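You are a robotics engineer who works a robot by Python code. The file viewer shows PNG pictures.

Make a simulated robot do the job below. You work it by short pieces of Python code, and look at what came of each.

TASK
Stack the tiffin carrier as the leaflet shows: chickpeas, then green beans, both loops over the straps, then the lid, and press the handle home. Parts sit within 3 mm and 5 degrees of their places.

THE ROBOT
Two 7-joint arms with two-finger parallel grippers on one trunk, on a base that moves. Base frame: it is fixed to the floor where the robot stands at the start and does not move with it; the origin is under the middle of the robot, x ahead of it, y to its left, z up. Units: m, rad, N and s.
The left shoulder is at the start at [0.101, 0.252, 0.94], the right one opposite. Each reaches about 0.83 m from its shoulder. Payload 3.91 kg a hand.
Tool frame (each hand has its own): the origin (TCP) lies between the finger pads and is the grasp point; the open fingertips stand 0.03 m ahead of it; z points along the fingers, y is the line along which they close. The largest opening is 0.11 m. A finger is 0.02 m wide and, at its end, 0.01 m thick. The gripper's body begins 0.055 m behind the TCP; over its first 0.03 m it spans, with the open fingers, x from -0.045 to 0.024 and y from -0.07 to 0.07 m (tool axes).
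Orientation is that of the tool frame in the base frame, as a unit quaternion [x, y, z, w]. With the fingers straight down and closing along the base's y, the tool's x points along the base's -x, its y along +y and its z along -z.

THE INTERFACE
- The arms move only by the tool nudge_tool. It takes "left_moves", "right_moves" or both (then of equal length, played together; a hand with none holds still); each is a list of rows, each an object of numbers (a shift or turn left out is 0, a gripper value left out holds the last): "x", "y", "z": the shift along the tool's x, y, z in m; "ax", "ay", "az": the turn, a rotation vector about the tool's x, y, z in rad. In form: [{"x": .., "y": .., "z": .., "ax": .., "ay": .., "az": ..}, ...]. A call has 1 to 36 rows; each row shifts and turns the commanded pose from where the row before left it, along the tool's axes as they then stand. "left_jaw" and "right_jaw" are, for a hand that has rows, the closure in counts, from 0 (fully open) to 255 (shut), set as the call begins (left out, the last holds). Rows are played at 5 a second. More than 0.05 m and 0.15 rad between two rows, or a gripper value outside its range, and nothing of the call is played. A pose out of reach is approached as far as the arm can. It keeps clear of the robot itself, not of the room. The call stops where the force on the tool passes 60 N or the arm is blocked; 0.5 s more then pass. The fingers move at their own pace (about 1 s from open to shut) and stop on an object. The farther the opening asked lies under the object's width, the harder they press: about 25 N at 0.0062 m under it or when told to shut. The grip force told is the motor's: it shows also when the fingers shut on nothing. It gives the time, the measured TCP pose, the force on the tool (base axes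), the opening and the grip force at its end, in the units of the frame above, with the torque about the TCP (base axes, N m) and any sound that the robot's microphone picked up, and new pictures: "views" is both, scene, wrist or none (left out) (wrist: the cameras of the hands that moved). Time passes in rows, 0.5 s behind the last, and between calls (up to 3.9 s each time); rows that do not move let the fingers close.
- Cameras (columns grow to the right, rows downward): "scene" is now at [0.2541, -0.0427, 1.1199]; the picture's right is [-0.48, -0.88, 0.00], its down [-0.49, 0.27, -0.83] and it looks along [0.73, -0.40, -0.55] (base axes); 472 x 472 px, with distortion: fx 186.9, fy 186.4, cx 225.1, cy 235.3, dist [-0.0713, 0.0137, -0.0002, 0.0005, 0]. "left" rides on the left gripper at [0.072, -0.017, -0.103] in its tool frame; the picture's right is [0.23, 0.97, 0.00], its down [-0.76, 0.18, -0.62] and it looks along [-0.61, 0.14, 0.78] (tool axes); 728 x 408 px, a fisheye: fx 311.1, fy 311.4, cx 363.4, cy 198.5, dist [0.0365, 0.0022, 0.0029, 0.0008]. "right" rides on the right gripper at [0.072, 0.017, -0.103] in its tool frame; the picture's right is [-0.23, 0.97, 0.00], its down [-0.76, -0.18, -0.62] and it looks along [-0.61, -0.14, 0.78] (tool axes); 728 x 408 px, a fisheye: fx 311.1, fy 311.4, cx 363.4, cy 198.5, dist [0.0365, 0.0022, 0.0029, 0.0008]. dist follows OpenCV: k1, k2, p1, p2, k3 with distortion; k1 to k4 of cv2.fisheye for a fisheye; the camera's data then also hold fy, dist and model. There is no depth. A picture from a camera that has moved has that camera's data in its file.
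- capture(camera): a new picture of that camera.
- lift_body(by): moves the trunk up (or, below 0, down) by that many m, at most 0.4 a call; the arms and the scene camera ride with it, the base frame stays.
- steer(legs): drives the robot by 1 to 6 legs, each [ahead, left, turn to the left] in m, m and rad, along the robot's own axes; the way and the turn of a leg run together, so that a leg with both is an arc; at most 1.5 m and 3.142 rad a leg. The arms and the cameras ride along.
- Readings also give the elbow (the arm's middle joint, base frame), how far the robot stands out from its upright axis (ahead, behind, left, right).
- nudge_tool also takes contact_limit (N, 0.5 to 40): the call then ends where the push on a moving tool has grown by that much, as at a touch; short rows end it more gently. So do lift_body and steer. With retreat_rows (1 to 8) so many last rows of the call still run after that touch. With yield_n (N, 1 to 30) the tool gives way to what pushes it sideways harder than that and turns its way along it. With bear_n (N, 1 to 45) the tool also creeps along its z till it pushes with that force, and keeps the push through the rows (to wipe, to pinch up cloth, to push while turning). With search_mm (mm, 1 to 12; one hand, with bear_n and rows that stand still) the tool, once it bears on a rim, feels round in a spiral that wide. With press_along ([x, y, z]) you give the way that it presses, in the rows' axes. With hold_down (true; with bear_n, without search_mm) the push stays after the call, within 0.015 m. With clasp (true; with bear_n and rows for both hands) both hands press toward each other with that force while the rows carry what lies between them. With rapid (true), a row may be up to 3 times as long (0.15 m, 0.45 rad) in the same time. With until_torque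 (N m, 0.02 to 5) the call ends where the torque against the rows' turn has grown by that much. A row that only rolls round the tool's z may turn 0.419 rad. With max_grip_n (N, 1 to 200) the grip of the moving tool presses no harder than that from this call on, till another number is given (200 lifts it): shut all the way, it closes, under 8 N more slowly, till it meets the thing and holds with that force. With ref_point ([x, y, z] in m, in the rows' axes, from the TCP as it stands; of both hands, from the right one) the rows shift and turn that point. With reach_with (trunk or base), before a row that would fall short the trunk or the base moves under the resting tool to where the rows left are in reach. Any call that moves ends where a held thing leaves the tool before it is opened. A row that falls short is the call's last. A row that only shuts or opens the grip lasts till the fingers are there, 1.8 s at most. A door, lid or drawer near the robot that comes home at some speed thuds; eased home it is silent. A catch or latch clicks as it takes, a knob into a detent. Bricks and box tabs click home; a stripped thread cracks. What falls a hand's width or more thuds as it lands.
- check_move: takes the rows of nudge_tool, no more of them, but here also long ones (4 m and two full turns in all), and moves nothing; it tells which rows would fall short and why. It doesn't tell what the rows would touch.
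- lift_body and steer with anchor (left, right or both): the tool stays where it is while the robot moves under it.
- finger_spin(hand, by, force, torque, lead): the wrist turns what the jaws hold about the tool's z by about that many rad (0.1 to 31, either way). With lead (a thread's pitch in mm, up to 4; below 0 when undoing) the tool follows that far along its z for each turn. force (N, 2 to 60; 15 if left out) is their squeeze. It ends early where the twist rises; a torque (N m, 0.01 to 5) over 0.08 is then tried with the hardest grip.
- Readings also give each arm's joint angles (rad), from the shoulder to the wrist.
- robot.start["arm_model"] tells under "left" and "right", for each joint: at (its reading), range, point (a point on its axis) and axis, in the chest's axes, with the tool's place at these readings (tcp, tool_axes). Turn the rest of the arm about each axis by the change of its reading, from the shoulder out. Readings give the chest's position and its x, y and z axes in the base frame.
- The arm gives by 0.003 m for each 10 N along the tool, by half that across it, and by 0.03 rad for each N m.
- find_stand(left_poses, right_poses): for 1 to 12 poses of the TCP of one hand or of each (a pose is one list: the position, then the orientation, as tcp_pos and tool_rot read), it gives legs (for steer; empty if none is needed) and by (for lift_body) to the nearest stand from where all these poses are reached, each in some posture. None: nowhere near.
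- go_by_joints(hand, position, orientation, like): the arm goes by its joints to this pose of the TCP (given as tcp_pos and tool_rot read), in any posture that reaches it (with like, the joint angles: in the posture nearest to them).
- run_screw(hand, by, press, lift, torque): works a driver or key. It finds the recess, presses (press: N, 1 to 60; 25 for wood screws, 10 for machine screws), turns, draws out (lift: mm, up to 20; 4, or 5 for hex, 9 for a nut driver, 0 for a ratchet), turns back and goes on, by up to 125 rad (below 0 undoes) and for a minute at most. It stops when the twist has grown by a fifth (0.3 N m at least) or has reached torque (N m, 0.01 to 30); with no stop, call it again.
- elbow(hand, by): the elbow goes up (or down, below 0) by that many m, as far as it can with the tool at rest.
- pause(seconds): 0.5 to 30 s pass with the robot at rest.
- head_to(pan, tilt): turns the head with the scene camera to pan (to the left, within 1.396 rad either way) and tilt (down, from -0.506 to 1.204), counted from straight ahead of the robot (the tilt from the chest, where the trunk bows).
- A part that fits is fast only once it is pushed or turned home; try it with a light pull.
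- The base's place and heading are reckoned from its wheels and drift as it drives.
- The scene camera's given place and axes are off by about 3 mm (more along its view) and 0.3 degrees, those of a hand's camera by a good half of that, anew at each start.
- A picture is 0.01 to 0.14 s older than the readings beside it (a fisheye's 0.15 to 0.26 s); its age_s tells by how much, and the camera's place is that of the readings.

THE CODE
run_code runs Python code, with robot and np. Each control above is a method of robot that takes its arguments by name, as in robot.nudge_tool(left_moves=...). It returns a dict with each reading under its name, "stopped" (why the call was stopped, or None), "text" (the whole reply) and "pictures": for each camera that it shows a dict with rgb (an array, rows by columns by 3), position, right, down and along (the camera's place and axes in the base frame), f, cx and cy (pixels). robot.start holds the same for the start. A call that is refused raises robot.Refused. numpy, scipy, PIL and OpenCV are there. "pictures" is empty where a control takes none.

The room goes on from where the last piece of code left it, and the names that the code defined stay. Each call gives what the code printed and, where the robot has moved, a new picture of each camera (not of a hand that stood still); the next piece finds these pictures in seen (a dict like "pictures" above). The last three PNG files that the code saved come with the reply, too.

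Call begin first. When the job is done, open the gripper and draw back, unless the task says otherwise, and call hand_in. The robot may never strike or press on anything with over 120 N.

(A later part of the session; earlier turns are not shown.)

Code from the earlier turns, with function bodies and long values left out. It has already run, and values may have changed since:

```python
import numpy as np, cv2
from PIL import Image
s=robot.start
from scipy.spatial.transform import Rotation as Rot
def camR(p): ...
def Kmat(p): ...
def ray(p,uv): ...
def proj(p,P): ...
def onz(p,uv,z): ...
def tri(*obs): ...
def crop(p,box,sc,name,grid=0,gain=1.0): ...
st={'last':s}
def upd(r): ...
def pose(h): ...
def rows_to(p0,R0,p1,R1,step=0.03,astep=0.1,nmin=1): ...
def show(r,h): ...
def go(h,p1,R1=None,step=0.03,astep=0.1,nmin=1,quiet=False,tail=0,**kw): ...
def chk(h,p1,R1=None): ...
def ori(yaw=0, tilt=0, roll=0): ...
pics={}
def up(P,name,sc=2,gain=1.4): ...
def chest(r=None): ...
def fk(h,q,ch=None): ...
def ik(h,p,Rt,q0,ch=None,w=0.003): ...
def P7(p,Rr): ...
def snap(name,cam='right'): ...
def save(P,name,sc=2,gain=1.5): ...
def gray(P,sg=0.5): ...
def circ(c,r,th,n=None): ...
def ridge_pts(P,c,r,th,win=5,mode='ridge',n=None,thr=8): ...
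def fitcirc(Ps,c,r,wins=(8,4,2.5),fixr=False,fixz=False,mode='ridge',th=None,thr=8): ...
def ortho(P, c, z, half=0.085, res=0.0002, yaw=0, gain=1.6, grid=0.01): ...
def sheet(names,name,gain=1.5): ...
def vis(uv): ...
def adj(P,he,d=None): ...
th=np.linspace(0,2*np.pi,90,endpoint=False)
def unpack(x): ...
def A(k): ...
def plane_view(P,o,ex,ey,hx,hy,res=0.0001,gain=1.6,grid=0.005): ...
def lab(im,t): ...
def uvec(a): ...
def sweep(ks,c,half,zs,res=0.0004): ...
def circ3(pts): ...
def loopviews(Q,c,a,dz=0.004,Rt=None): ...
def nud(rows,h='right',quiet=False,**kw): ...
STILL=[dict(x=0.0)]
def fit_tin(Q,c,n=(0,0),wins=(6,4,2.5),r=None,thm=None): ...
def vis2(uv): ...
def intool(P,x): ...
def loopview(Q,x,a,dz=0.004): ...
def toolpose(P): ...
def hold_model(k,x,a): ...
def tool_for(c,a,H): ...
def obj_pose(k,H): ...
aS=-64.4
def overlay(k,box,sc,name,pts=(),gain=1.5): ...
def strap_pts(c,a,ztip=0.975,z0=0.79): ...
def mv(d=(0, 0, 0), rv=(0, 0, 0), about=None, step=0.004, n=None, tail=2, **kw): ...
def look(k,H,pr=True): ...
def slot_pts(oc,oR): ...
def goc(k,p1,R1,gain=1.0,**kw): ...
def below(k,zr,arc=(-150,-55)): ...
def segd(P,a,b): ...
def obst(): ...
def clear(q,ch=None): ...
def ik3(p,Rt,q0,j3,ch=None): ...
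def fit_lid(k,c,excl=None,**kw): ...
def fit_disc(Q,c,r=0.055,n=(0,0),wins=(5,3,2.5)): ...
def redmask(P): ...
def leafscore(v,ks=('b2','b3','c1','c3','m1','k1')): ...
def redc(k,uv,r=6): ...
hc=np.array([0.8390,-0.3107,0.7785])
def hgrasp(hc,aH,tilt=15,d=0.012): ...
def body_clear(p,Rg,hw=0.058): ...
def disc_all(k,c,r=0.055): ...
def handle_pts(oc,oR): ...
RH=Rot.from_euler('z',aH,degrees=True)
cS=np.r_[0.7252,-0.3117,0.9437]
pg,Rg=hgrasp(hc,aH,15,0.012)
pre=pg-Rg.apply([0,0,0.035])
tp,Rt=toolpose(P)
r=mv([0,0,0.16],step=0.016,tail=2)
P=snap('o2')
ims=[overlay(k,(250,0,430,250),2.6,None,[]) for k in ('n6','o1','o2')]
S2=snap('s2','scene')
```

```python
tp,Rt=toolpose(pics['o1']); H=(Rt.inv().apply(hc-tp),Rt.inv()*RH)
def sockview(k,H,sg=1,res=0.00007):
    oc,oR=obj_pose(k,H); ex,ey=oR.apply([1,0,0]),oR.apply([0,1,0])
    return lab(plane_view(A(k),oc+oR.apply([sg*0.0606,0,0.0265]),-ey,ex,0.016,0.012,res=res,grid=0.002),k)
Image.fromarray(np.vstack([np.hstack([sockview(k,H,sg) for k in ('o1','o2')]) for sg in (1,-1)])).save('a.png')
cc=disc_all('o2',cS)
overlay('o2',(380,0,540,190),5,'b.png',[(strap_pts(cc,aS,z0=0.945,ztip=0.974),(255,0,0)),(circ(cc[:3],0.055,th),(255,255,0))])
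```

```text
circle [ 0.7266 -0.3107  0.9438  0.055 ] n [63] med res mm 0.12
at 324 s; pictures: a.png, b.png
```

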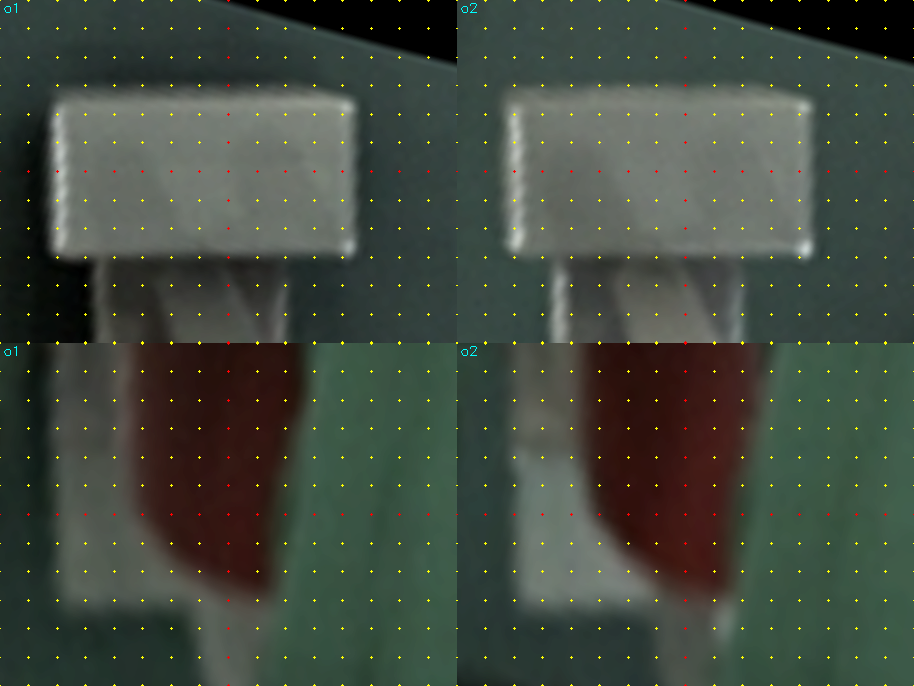

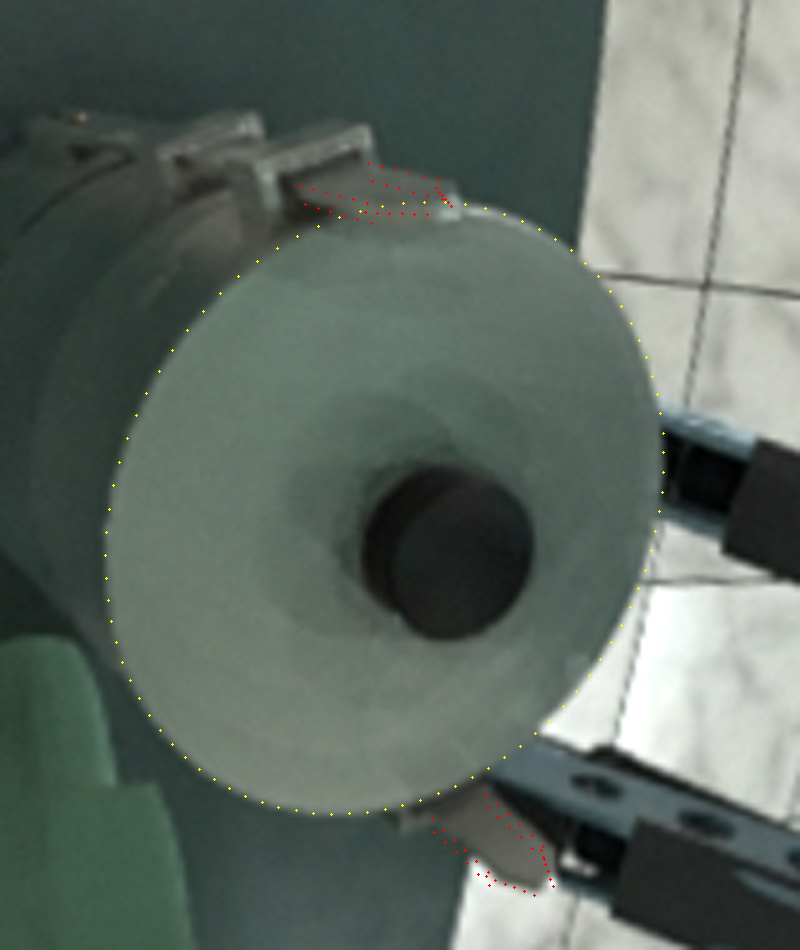

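```python
oc,oR=obj_pose('o2',H); tp,Rt=toolpose(pics['o2'])
oc2=oc+oR.apply([-0.0005,0.00155,0]); oR2=oR*Rot.from_euler('z',0.33,degrees=True)
H=(Rt.inv().apply(oc2-tp),Rt.inv()*oR2); print(oc2,oR2.as_euler('xyz',degrees=True))
cS=np.r_[0.7258,-0.3110,0.9437]
mv([0,0,0.012],step=0.012,tail=0,quiet=True)
snap('o3')
p1,R1=tool_for(np.r_[cS[:2],0.992]+0.028*uvec(aS+90),aS,H)
goc('o3',p1,R1,step=0.01,tail=3)
oc,oR=look('p1',H)
overlay('p1',(260,0,480,250),4,'a.png',[(strap_pts(cS,aS,z0=0.945,ztip=0.974),(255,0,0)),(circ(cS[:3],0.055,th),(255,255,0)),(handle_pts(oc,oR),(0,255,255))])
S2=snap('s2','scene'); crop(S2,(170,170,280,300),7,'b.png',gain=1.5)
```

```text
[ 0.8401 -0.3091  0.9886] [  0.0612   0.1271 -70.71  ]
t 328.2 stop None right [ 0.752  -0.2958  1.0609] z [-0.236 -0.111 -0.965] y [-0.87  -0.418  0.261] F [-0.1, -0.4, -0.1] M [0.01, 0.0, 0.02] w 0.015 25.5 J [2.58, 0.443, -2.053, 1.52, 2.194, -1.627, -1.107]
    left_mean force [-0.32, -0.14, -0.29]
    right_mean force [-0.29, -0.06, -0.58]
    right joints allow a turn about the tool's z of [4.363, -2.094]
obj [ 0.7512 -0.2973  0.991 ] err mm [25.4 13.7] eul [ -0.14   0.36 -64.44] meanF [-0.11, 0.13, -0.81]
at 330 s; pictures: scene, right, a.png, b.png
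```

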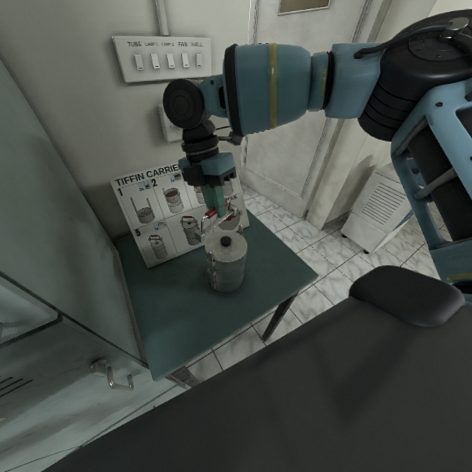

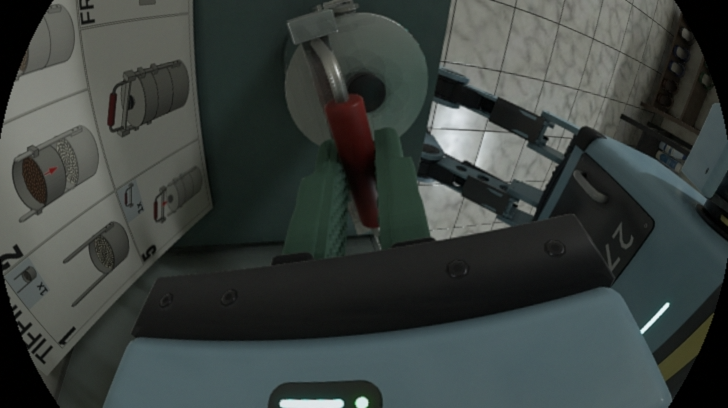

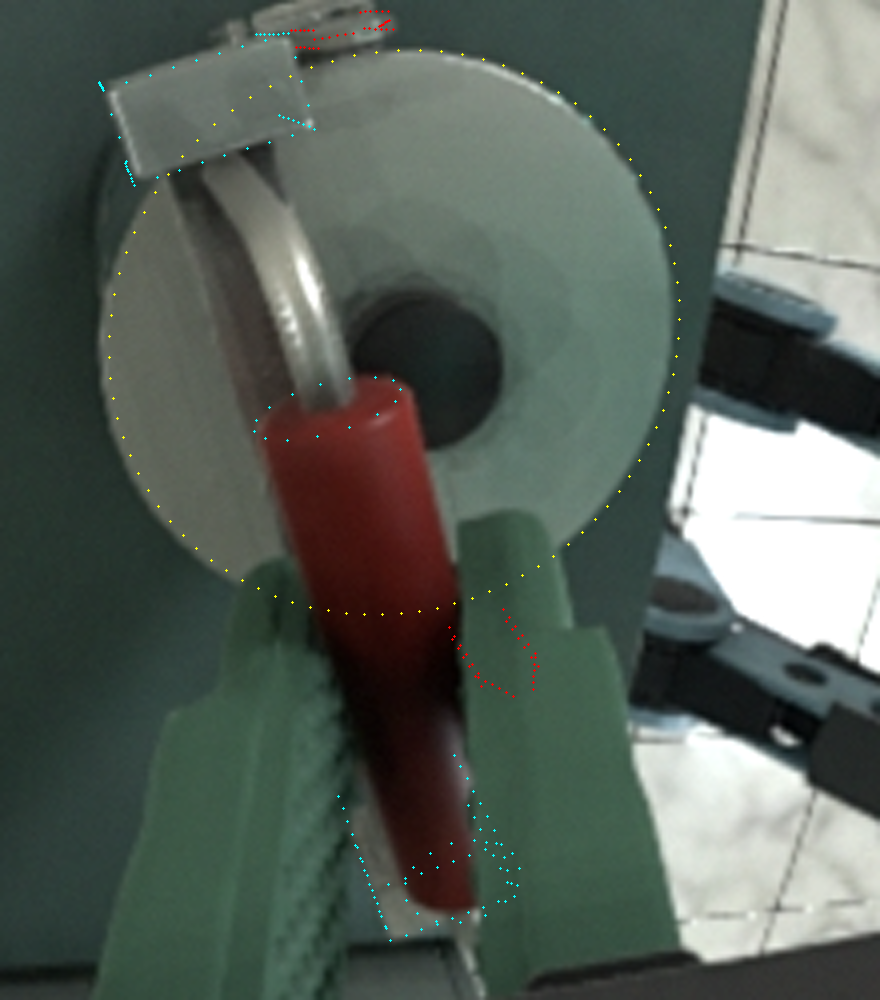

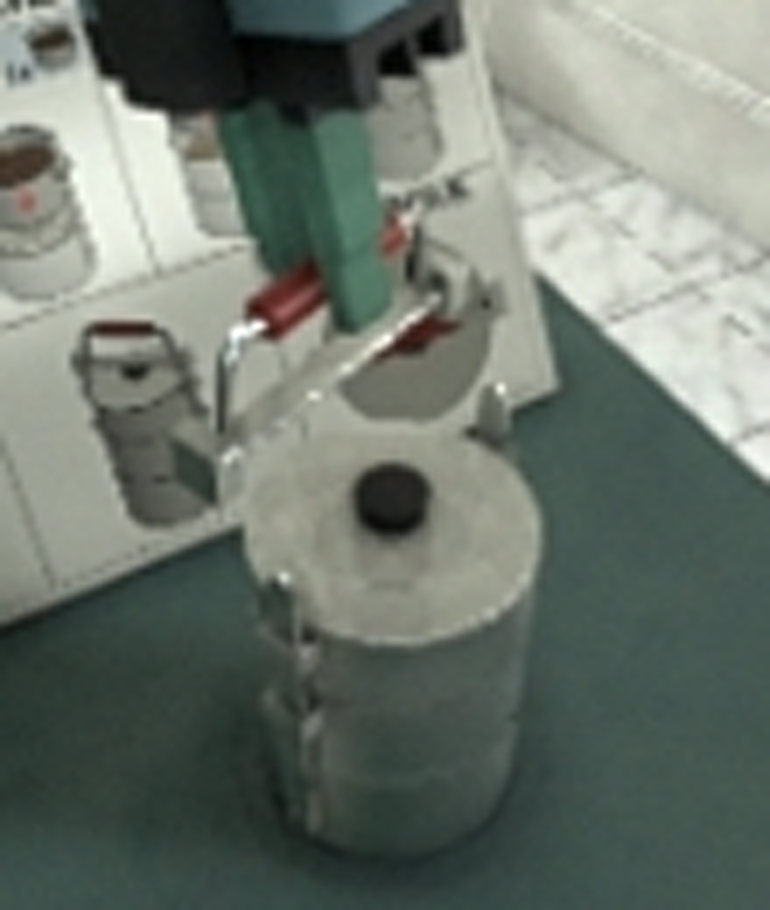

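```python
def tipview(k,z,res=0.00006):
    return lab(plane_view(A(k),np.r_[cS[:2],z]+0.0606*uvec(aS),-uvec(aS+90),uvec(aS),0.022,0.009,res=res,grid=0.002,gain=1.8),k+' z=%.3f'%z)
Image.fromarray(np.vstack([tipview('p1',z) for z in (0.974,0.936)])).save('a.png')
t=np.radians(np.r_[np.linspace(-50,50,40),np.linspace(175,275,40)])
cc=fitcirc([A('p1')],cS,0.055,wins=(5,2.5),mode='out',fixr=True,th=t,thr=5)
print('lid offset along, across',(cc[:3]-cS)@uvec(aS),(cc[:3]-cS)@uvec(aS+90)); print('handle offset along, across',(oc-cS)@uvec(aS),(oc-cS)@uvec(aS+90))
```

```text
circle [ 0.7274 -0.3107  0.9437  0.055 ] n [71] med res mm 0.09
lid offset along, across 0.0004259247563736418 0.0015540764195331256
handle offset along, across -0.0013618530738848046 0.028786283419296357
at 330 s; pictures: a.png
```

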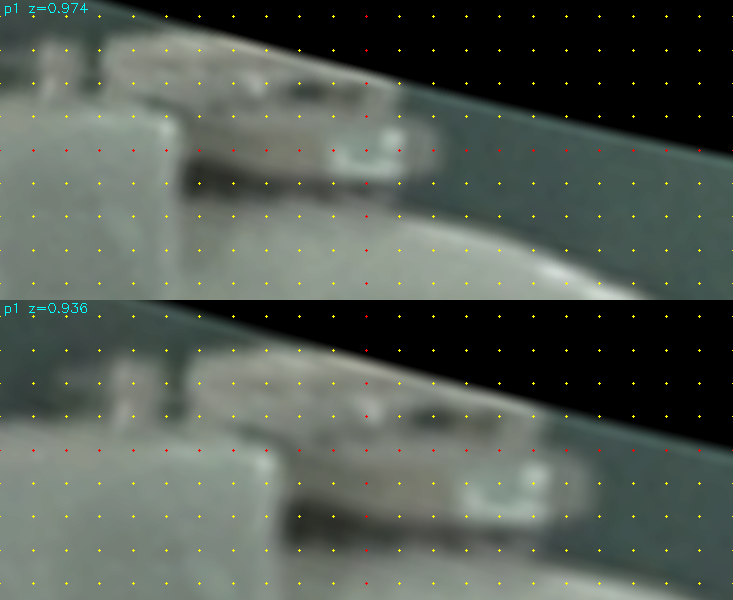

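```python
def tv(k,sg,z=0.974,c=None):
    c=cS if c is None else c
    return lab(plane_view(A(k),np.r_[c[:2],z]+sg*0.0606*uvec(aS),-uvec(aS+90),uvec(aS),0.012,0.009,res=0.00007,grid=0.002,gain=1.6),k+' %d'%sg)
Image.fromarray(np.vstack([np.hstack([tv(k,sg) for k in ('l4','m0','j2','o2')]) for sg in (1,-1)]+[np.hstack([tv(k,1) for k in ('n1','n2','n4','n3')])])).save('a.png')
```

```text
at 330 s; pictures: a.png
```

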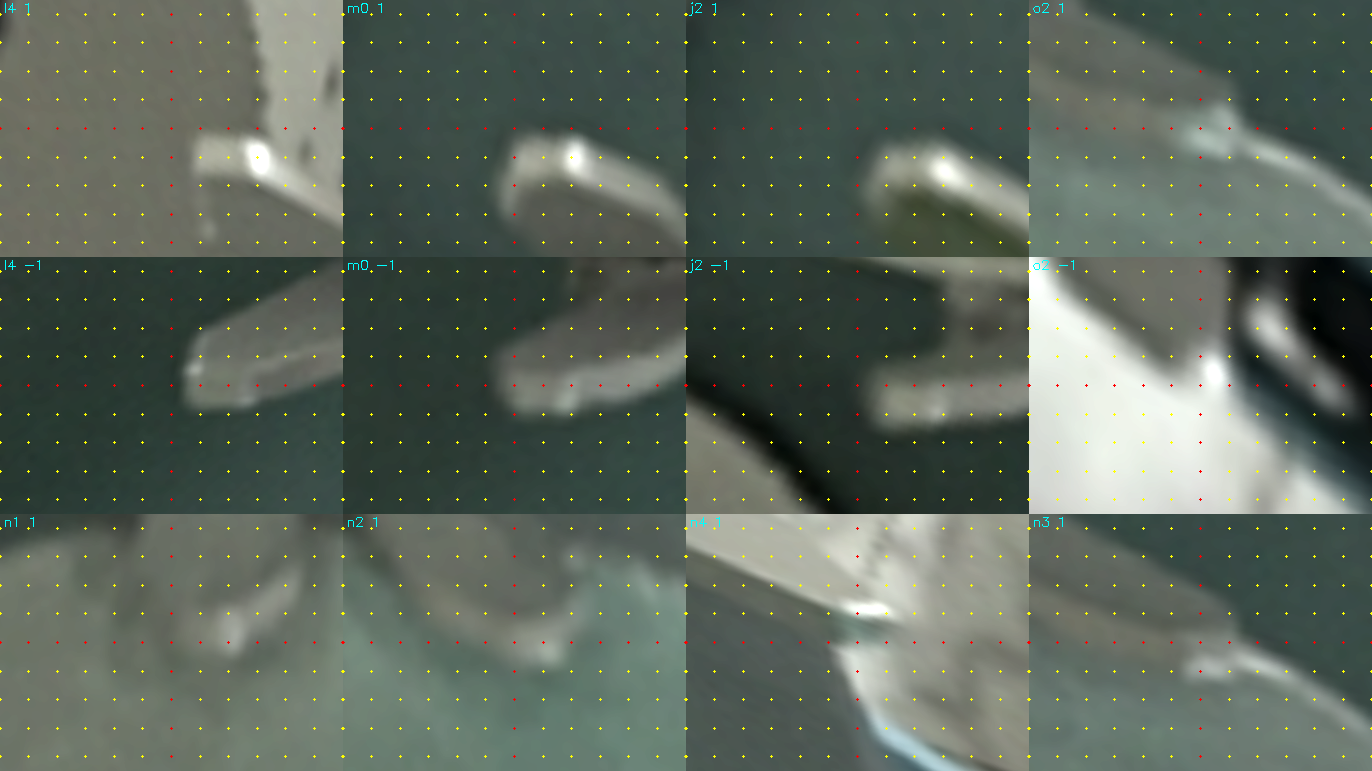

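```python
aS=-64.7
tgt=np.r_[cS[:2],0.982]-0.0005*uvec(aS+90)
p1,R1=tool_for(tgt,aS,H)
goc('p1',p1,R1,step=0.004,tail=3)
oc,oR=look('p2',H)
t=np.radians(np.r_[np.linspace(-50,50,40),np.linspace(175,275,40)])
def rel(k,oc):
    cc=fitcirc([A(k)],cS,0.055,wins=(5,2.5),mode='out',fixr=True,th=t,thr=5)
    print('handle rel. lid: along %.2f across %.2f z %.2f mm'%((oc-cc[:3])@uvec(aS)*1000,(oc-cc[:3])@uvec(aS+90)*1000,(oc-cc[:3])[2]*1000)); return cc
cc=rel('p2',oc)
overlay('p2',(220,0,440,250),4,'a.png',[(strap_pts(cS,aS,z0=0.945,ztip=0.974),(255,0,0)),(circ(cc[:3],0.055,th),(255,255,0)),(handle_pts(oc,oR),(0,255,255))])
S2=snap('s2','scene'); crop(S2,(170,170,280,300),7,'b.png',gain=1.5)
```

```text
t 332.5 stop None right [ 0.7253 -0.3103  1.0513] z [-0.229 -0.113 -0.967] y [-0.874 -0.414  0.255] F [0.2, -0.7, -0.6] M [-0.04, 0.01, -0.01] w 0.015 25.2 J [2.602, 0.525, -2.056, 1.672, 2.166, -1.592, -1.044]
    left_mean force [-0.43, 0.21, -0.12]
    right_mean force [0.24, 0.18, -0.45]
    right joints allow a turn about the tool's z of [4.189, -2.094]
obj [ 0.7243 -0.3112  0.9816] err mm [-1.5 -0.2] eul [  0.2   -0.05 -64.39] meanF [0.03, 0.08, -0.49]
circle [ 0.7265 -0.3101  0.9432  0.055 ] n [78] med res mm 0.14
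handle rel. lid: along 0.06 across -2.43 z 38.43 mm
at 335 s; pictures: scene, right, a.png, b.png
```

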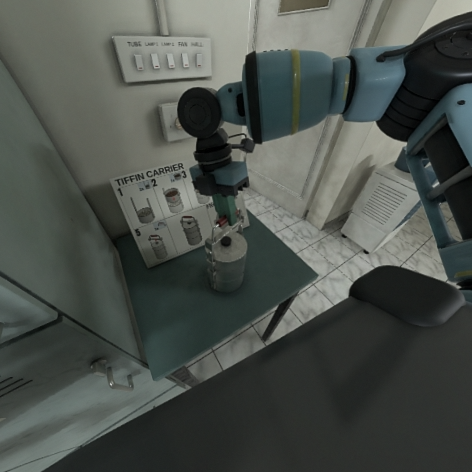

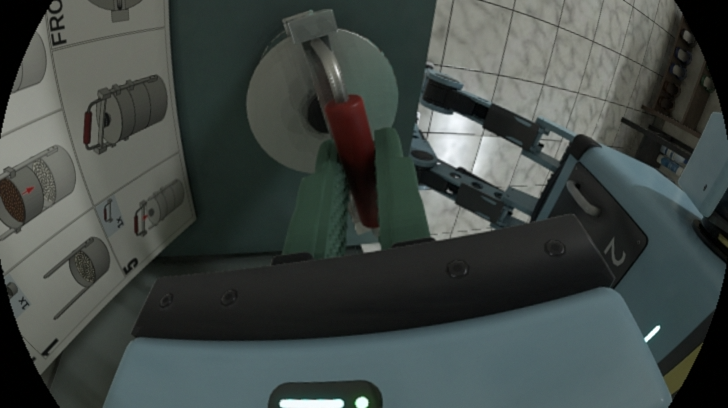

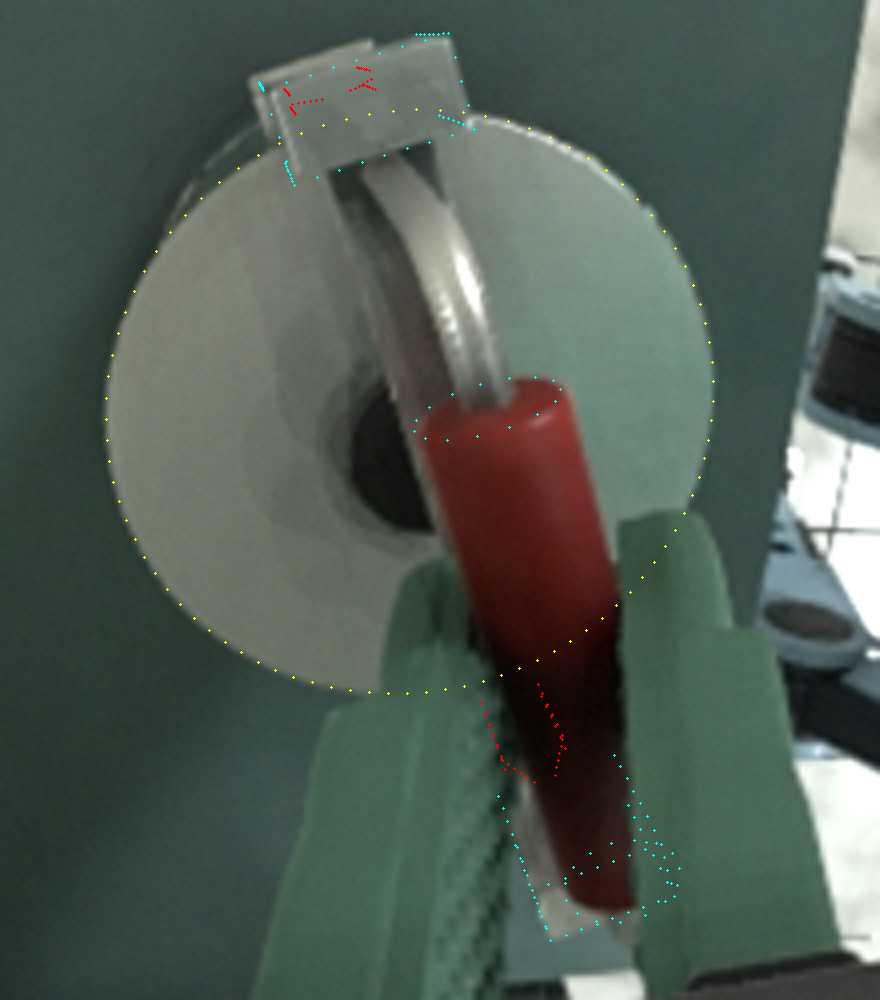

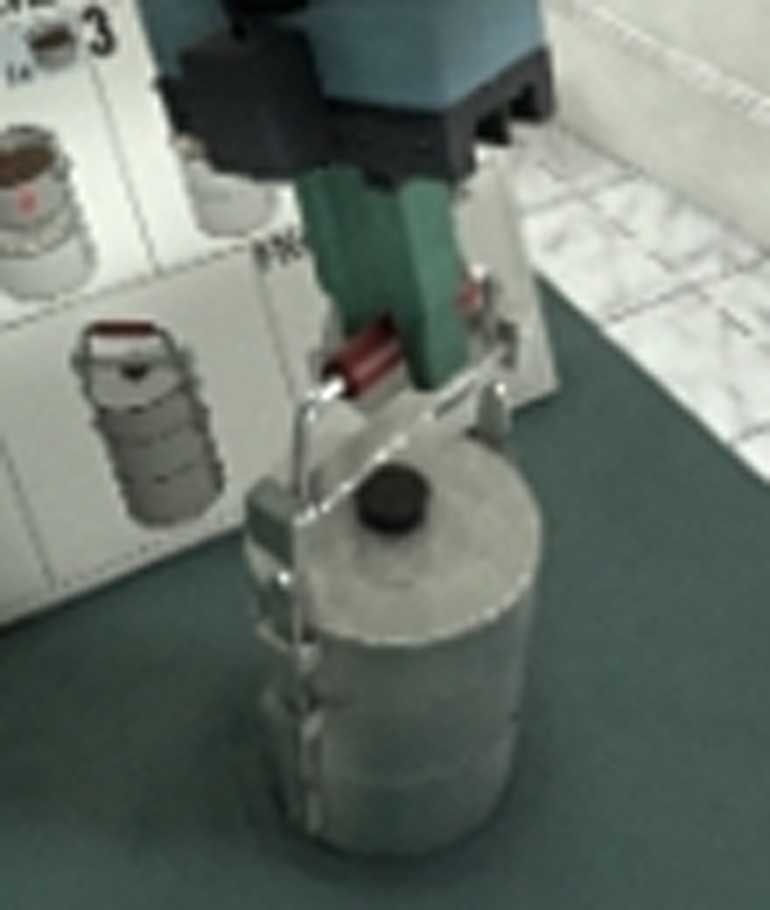

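```python
mv(0.0008*uvec(aS+90)-0.0003*uvec(aS)-[0,0,0.002],n=1,quiet=True)
r=mv([0,0,-0.024],step=0.001,contact_limit=3,tail=0)
oc,oR=look('p3',H); cc=rel('p3',oc)
overlay('p3',(220,0,440,250),4,'a.png',[(handle_pts(oc,oR),(0,255,255))])
S2=snap('s2','scene'); crop(S2,(170,170,280,300),7,'b.png',gain=1.5)
```

```text
t 340.3 stop None right [ 0.7271 -0.3088  1.0253] z [-0.229 -0.113 -0.967] y [-0.874 -0.414  0.255] F [0.1, 0.1, -0.2] M [0.0, 0.0, -0.03] w 0.015 25.1 J [2.578, 0.517, -2.089, 1.684, 2.145, -1.538, -1.04]
    right joints allow a turn about the tool's z of [4.189, -2.094]
obj [ 0.7262 -0.3104  0.9558] err mm [0.4 0.6] eul [  0.16  -0.13 -64.36] meanF [-0.21, 0.02, -0.52]
circle [ 0.7266 -0.3104  0.9435  0.055 ] n [80] med res mm 0.1
handle rel. lid: along -0.09 across -0.33 z 12.29 mm
at 342 s; pictures: scene, right, a.png, b.png
```

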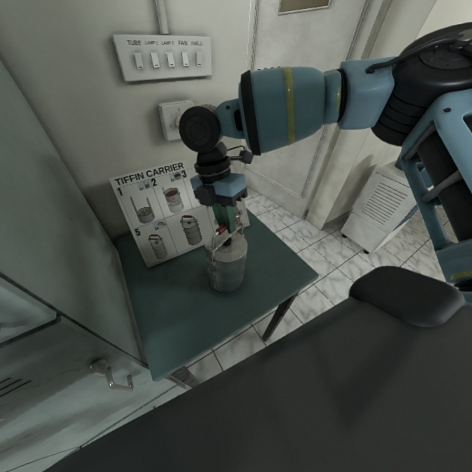

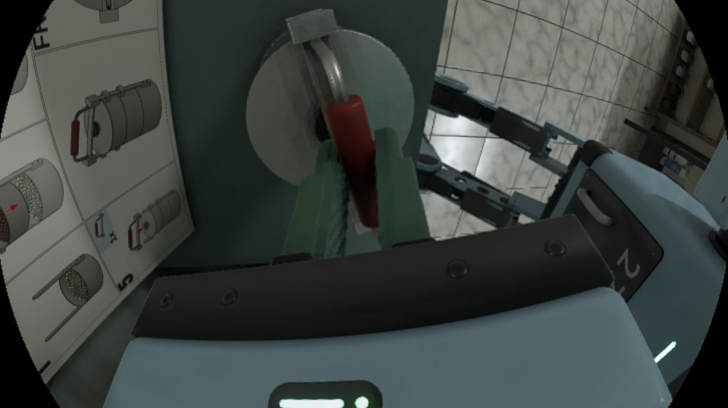

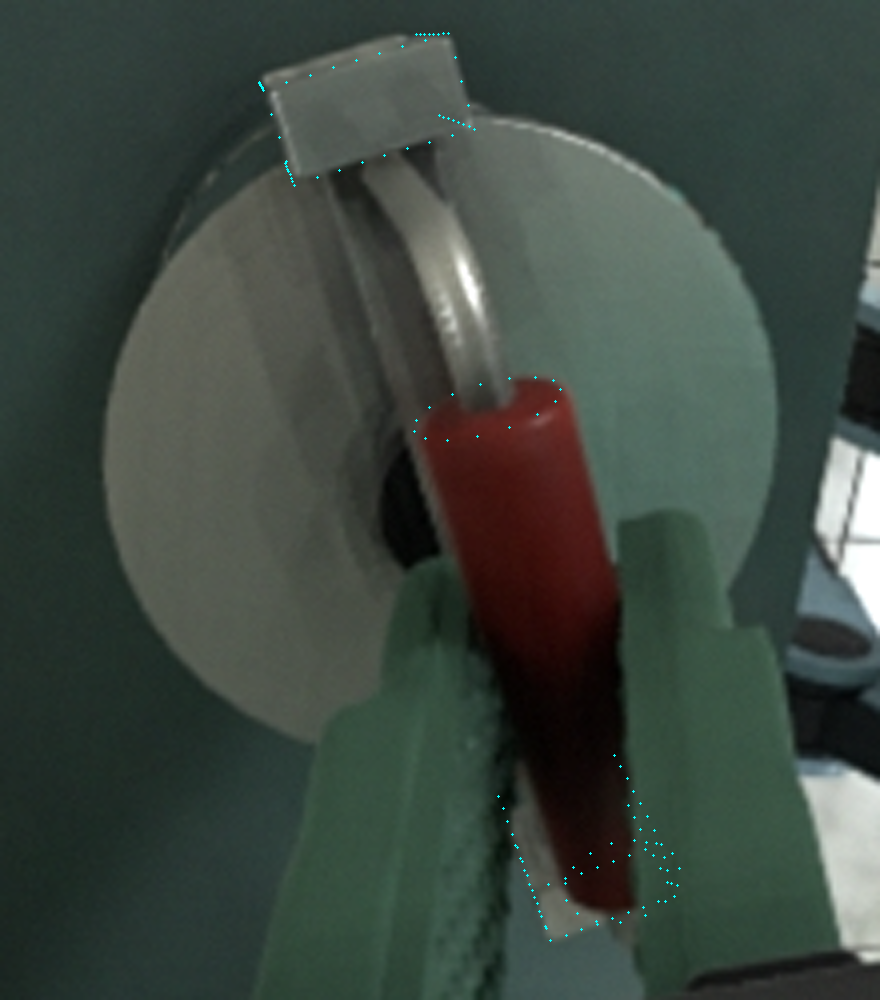

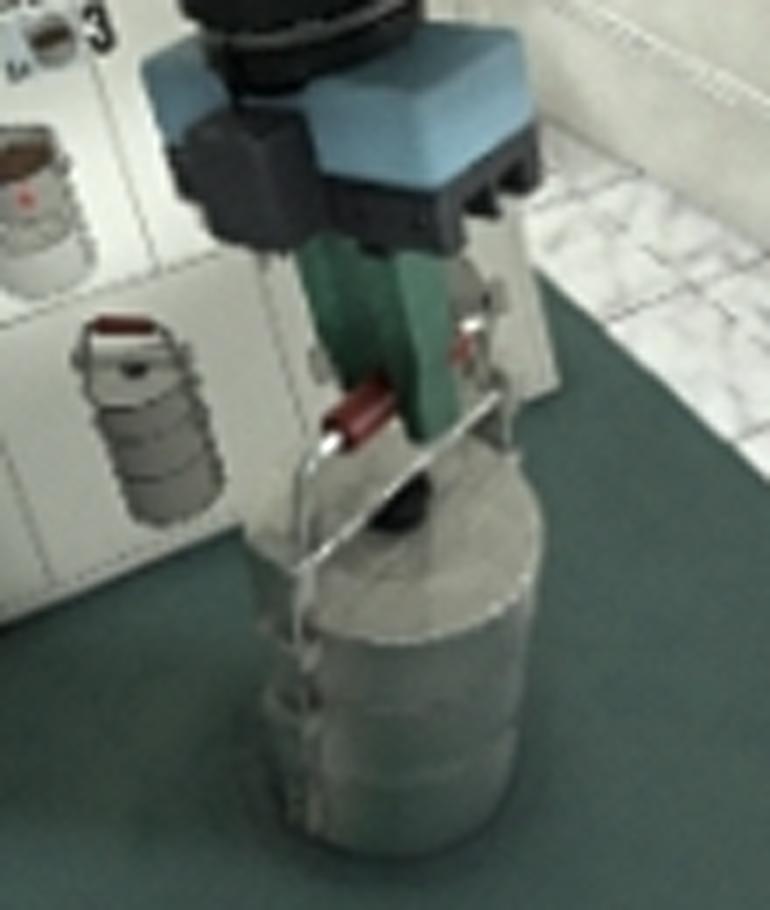

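```python
known=set(s)|{'left_mean force','right_mean force',"right joints allow a turn about the tool's z of"}
def press(nmax,fmax,d=0.001):
    for i in range(nmax):
        r=mv([0,0,-d],tail=3,quiet=True)
        ex={k:r[k] for k in r if k not in known}
        print(i,r['right_tcp_pos'],r['right_mean force'],r['right_moment'],r['right_gripper_width'],r['stopped'],ex)
        if r['right_mean force'][2]>fmax or r['stopped'] or ex: break
    return r
r=press(16,20)
oc,oR=look('p4',H); cc=rel('p4',oc)
overlay('p4',(220,0,440,250),4,'a.png',[(handle_pts(oc,oR),(0,255,255))])
```

```text
0 [0.7288, -0.3083, 1.0248] [-0.01, 0.43, -0.68] [0.02, -0.03, -0.02] 0.015 None {}
1 [0.7288, -0.3096, 1.0215] [0.23, -0.14, -0.39] [-0.01, 0.01, 0.01] 0.015 None {}
2 [0.7292, -0.3099, 1.0214] [-1.03, 0.44, -0.19] [0.03, 0.11, -0.01] 0.015 None {}
3 [0.7286, -0.3091, 1.0201] [-1.6, 0.96, 0.43] [0.06, 0.09, -0.04] 0.015 None {}
4 [0.7293, -0.3086, 1.0202] [-1.89, 1.4, 0.43] [0.05, 0.12, 0.0] 0.015 None {}
5 [0.7277, -0.3089, 1.0186] [-3.12, 0.87, 1.49] [0.0, 0.09, 0.03] 0.015 None {'heard': 'snap'}
obj [ 0.7257 -0.3098  0.95  ] err mm [-0.1  1.2] eul [  0.01  -0.03 -64.42] meanF [-3.37, 0.58, 1.66]
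circle [ 0.7269 -0.3099  0.9439  0.055 ] n [80] med res mm 0.12
handle rel. lid: along -0.59 across -1.03 z 6.07 mm
at 349 s; pictures: scene, right, a.png
```

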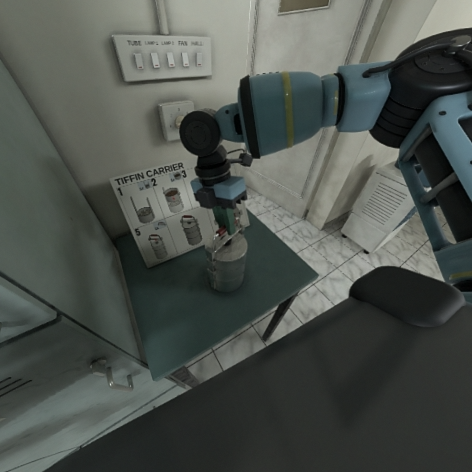

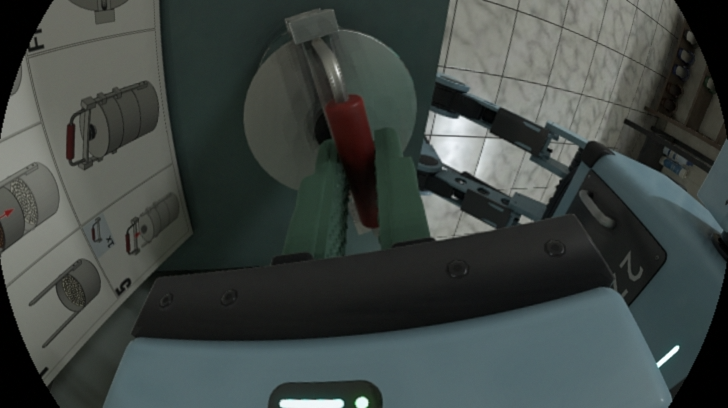

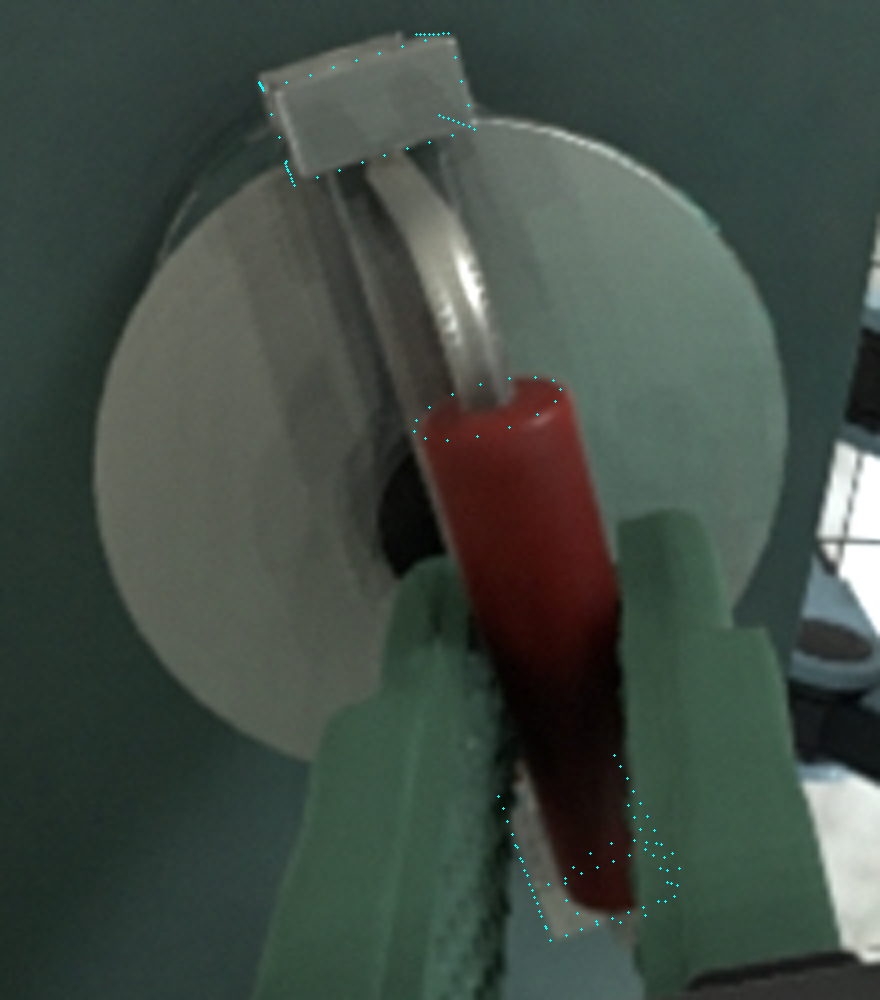

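```python
r=mv([-0.001,0.0002,0],tail=3); 
r=press(10,18)
oc,oR=look('p5',H); cc=rel('p5',oc)
print('--- pull test')
for i in range(14):
    r=mv([0,0,0.001],tail=3,quiet=True)
    print(i,r['right_tcp_pos'],r['right_mean force'],{k:r[k] for k in r if k not in known})
    if r['right_mean force'][2]<-4.5: break
oc,oR=look('p6',H); cc=rel('p6',oc)
```

```text
t 349.6 stop None right [ 0.7273 -0.3088  1.0185] z [-0.228 -0.116 -0.967] y [-0.874 -0.413  0.256] F [-0.8, 0.3, -0.4] M [0.01, 0.07, 0.0] w 0.015 25.2 J [2.567, 0.518, -2.089, 1.691, 2.135, -1.527, -1.035]
    left_mean force [-0.22, -0.22, -0.16]
    right_mean force [-1.67, 0.79, -0.66]
    right joints allow a turn about the tool's z of [4.189, -2.094]
0 [0.7272, -0.3088, 1.0185] [-0.27, 0.11, 2.23] [-0.05, 0.03, 0.02] 0.015 None {}
1 [0.7272, -0.3088, 1.0185] [-0.54, -0.8, 4.72] [-0.05, 0.03, 0.02] 0.015 None {}
2 [0.7272, -0.3087, 1.0185] [-0.85, -0.6, 7.25] [-0.03, 0.1, 0.01] 0.015 None {}
3 [0.7272, -0.3087, 1.0185] [-0.81, -0.9, 9.19] [-0.03, 0.06, 0.02] 0.015 None {}
4 [0.7272, -0.3087, 1.0185] [-0.95, -1.85, 11.29] [-0.1, 0.07, 0.02] 0.015 None {}
5 [0.7273, -0.3087, 1.0185] [-3.06, -1.22, 13.41] [-0.02, 0.07, -0.02] 0.015 None {}
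6 [0.7274, -0.3087, 1.0185] [-2.95, -1.35, 15.62] [-0.04, 0.07, -0.03] 0.015 None {}
7 [0.7274, -0.3087, 1.0185] [-3.14, -1.93, 17.42] [-0.05, 0.08, 0.02] 0.015 None {}
8 [0.7273, -0.3087, 1.0183] [-3.32, -2.06, 19.05] [-0.09, 0.12, 0.01] 0.015 None {}
obj [ 0.7249 -0.3104  0.9497] err mm [-0.9  0.6] eul [  0.25  -0.2  -64.4 ] meanF [-3.32, -2.48, 19.01]
circle [ 0.7261 -0.3105  0.9437  0.055 ] n [80] med res mm 0.12
handle rel. lid: along -0.57 across -0.99 z 5.96 mm
--- pull test
0 [0.7274, -0.3086, 1.0183] [-3.48, -1.96, 18.89] {}
1 [0.7274, -0.3086, 1.0183] [-3.43, -1.78, 17.12] {}
2 [0.7274, -0.3087, 1.0183] [-3.09, -1.13, 12.29] {}
3 [0.7274, -0.3087, 1.0183] [-2.59, -0.85, 10.55] {}
4 [0.7274, -0.3087, 1.0183] [-2.91, -0.46, 8.07] {}
5 [0.7275, -0.3087, 1.0183] [-2.81, -0.18, 6.03] {}
6 [0.7275, -0.3087, 1.0183] [-2.15, 0.56, 4.19] {}
7 [0.7275, -0.3087, 1.0183] [-2.65, 1.0, 2.23] {}
8 [0.7276, -0.3088, 1.0183] [-2.38, 1.54, -0.41] {}
9 [0.728, -0.3091, 1.0184] [-1.96, 0.71, -3.15] {}
10 [0.7278, -0.309, 1.0184] [-1.14, 1.13, -6.61] {}
obj [ 0.7256 -0.3109  0.9496] err mm [-0.2  0.1] eul [  0.2   -0.05 -64.56] meanF [-0.95, 0.75, -6.18]
circle [ 0.7268 -0.311   0.9437  0.055 ] n [80] med res mm 0.11
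handle rel. lid: along -0.59 across -1.05 z 5.94 mm
at 370 s; pictures: scene
```

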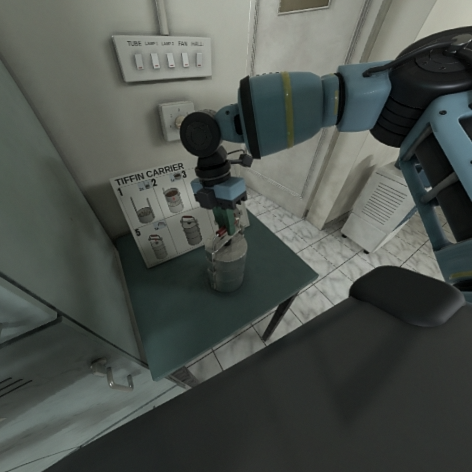

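```python
r=mv([-0.0004,0.0002,-0.0025],n=2,tail=3)
r=nud(STILL*4,right_jaw=150)
r=nud([dict(z=-0.006)]*8,contact_limit=4)
go('right',[0.70,-0.36,1.13],ori(100),step=0.02,tail=1,right_jaw=0)
snap('q0')
chk('right',[0.60,-0.42,1.05],ori(30,20))
go('right',[0.60,-0.42,1.10],ori(30,10),step=0.02,tail=1,quiet=True)
go('right',[0.60,-0.40,0.98],ori(30,20),step=0.02,tail=1); snap('q1')
up(pics['q1'],'a.png',2,1.5)
overlay('q0',(220,0,480,250),4,'b.png',[])
```

```text
t 370.7 stop None right [ 0.7275 -0.3087  1.0183] z [-0.226 -0.113 -0.968] y [-0.874 -0.414  0.253] F [-0.6, -1.0, 2.6] M [-0.02, -0.03, 0.02] w 0.015 25.2 J [2.566, 0.515, -2.096, 1.689, 2.136, -1.52, -1.038]
    left_mean force [-0.03, 0.27, -0.05]
    right_mean force [-0.88, -0.41, 1.77]
    right joints allow a turn about the tool's z of [4.189, -2.094]
t 372.1 stop None right [ 0.7288 -0.3085  1.0183] z [-0.228 -0.116 -0.967] y [-0.874 -0.413  0.256] F [0.2, 0.7, 0.0] M [0.01, 0.03, 0.0] w 0.0459 0.0 J [2.566, 0.515, -2.098, 1.693, 2.135, -1.518, -1.037]
    left_mean force [0.06, -0.02, 0.06]
    right_mean force [-0.13, -0.14, 0.54]
    right joints allow a turn about the tool's z of [4.189, -2.094]
t 374.5 stop None right [ 0.7383 -0.3033  1.0641] z [-0.225 -0.116 -0.967] y [-0.873 -0.416  0.253] F [0.7, 0.1, 0.4] M [0.0, 0.02, 0.0] w 0.0459 0.1 J [2.611, 0.483, -2.058, 1.599, 2.19, -1.614, -1.077]
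    right joints allow a turn about the tool's z of [4.363, -2.094]
t 376.2 stop None right [ 0.7014 -0.358   1.131 ] z [ 0.002 -0.001 -1.   ] y [-0.986 -0.169 -0.001] F [-0.7, -0.1, 0.3] M [-0.04, -0.03, 0.0] w 0.1097 0.0 J [2.698, 0.817, -1.847, 1.878, 2.054, -1.649, -0.719]
    right joints allow a turn about the tool's z of [3.84, -2.443]
every row is in reach
t 381.8 stop None right [ 0.601  -0.4079  1.0266] z [ 0.239  0.14  -0.961] y [-0.503  0.864  0.001] F [0.4, 0.4, -0.2] M [0.02, 0.02, -0.02] w 0.1097 0.0 J [2.438, 1.363, -1.691, 2.512, 1.677, -1.438, 0.637]
    right hand out of reach, approached as far as the arm can row 5 (row 5: joint 4 at its end (1 is at the shoulder); short by 0.014 m and 0.017 rad)
    right joints allow a turn about the tool's z of [2.269, -3.491]
at 383 s; pictures: scene, right, a.png, b.png
```

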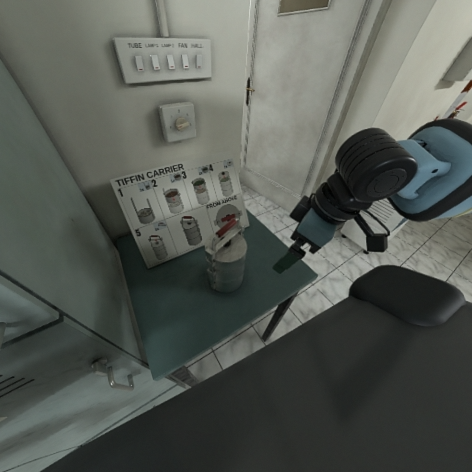

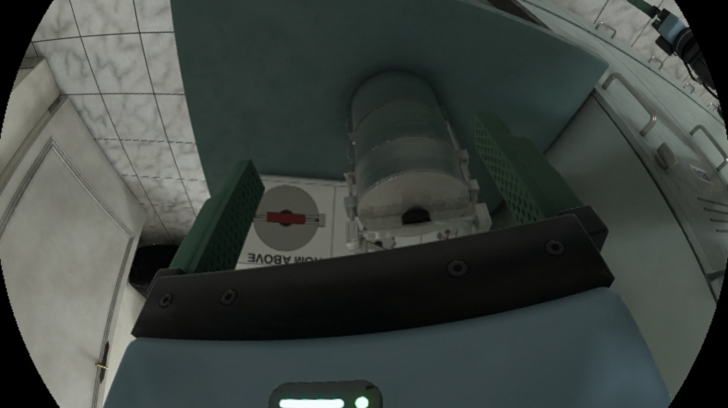

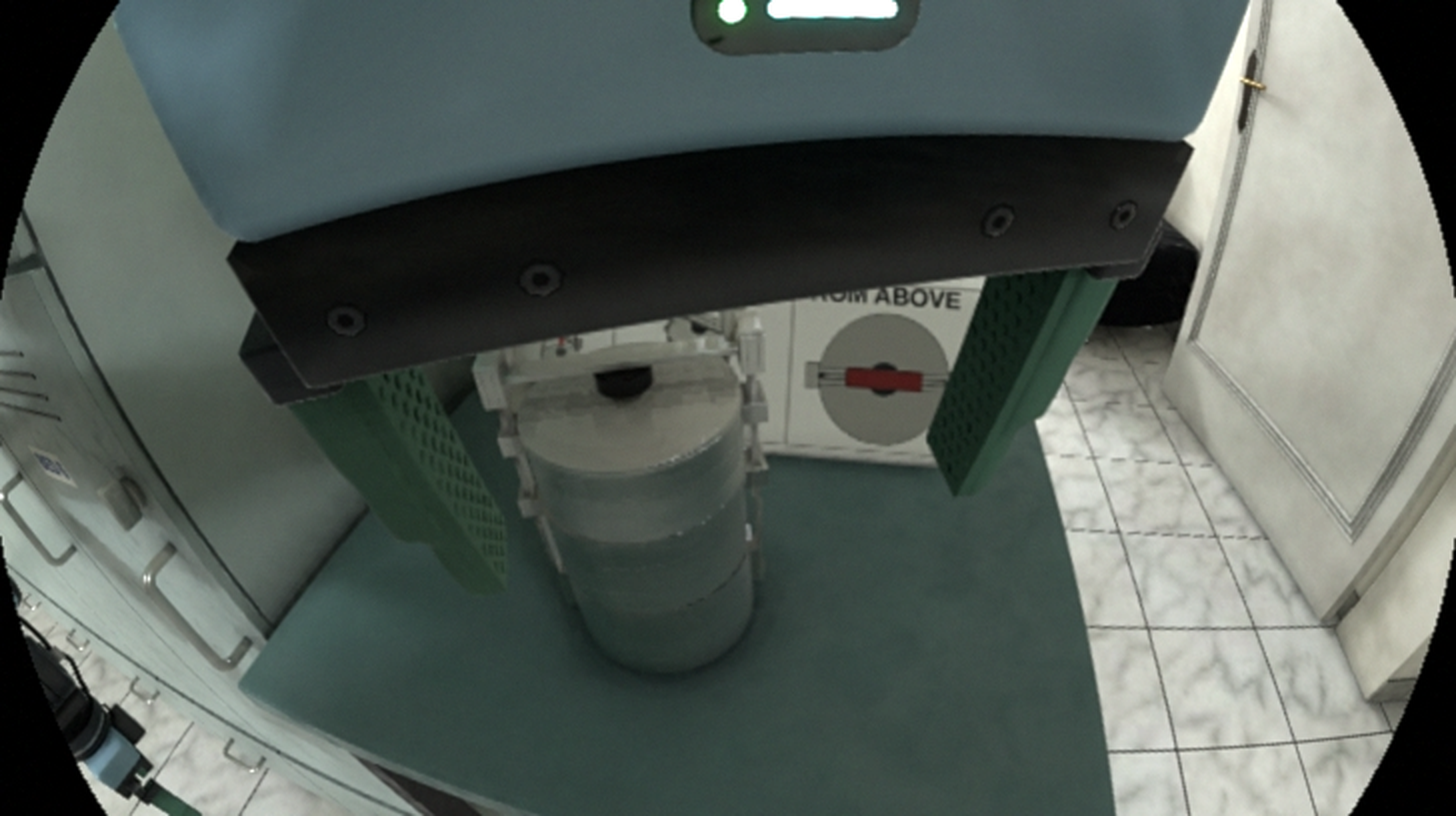

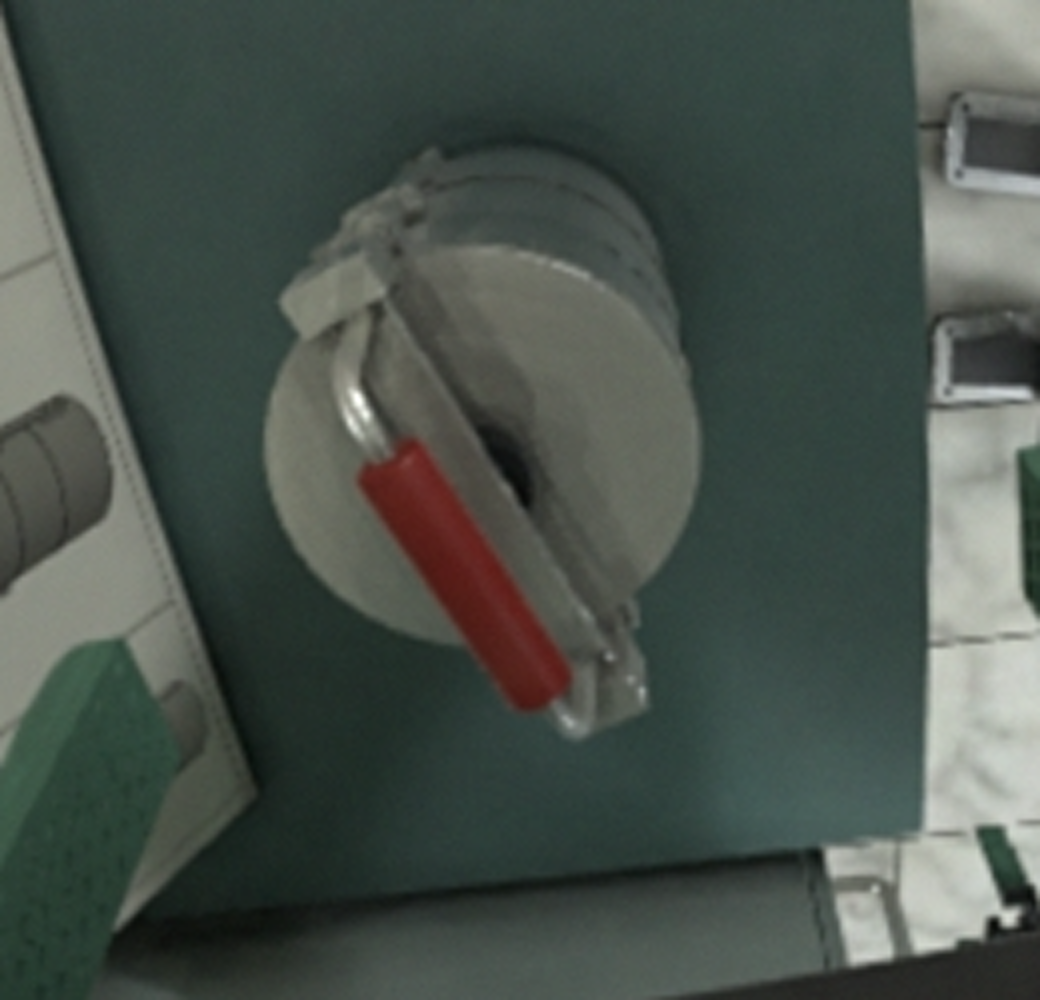

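```python
chk('right',[0.66,-0.50,1.09],ori(40,20))
go('right',[0.66,-0.50,1.09],ori(40,20),step=0.02,tail=1); snap('q2')
oc,oR=obj_pose('p6',H); oR0=Rot.from_euler('z',aS,degrees=True)
im1=overlay('q1',(320,50,520,260),3.5,None,[(handle_pts(oc,oR0),(0,255,255))],1.6)[::-1,::-1]
im2=overlay('q2',(360,40,560,250),3.5,None,[],1.6)[::-1,::-1]
Image.fromarray(np.hstack([im1,im2])).save('a.png')
S2=snap('s2','scene'); crop(S2,(100,150,330,390),4,'b.png',gain=1.5)
print(st['last']['right_gripper_width'],st['last']['left_gripper_width'],st['last']['right_mean force'],st['last']['left_mean force'])
```

```text
every row is in reach
t 384.5 stop None right [ 0.6602 -0.5021  1.0903] z [ 0.256  0.219 -0.942] y [-0.643  0.766  0.003] F [0.2, 0.6, 0.6] M [0.0, 0.0, -0.01] w 0.1097 0.0 J [2.463, 1.468, -1.58, 2.14, 1.836, -1.548, 0.021]
    right joints allow a turn about the tool's z of [2.967, -2.967]
0.1097 0.11 [-0.14, 0.33, -0.13] [0.0, -0.06, 0.17]
at 387 s; pictures: scene, right, a.png, b.png
```

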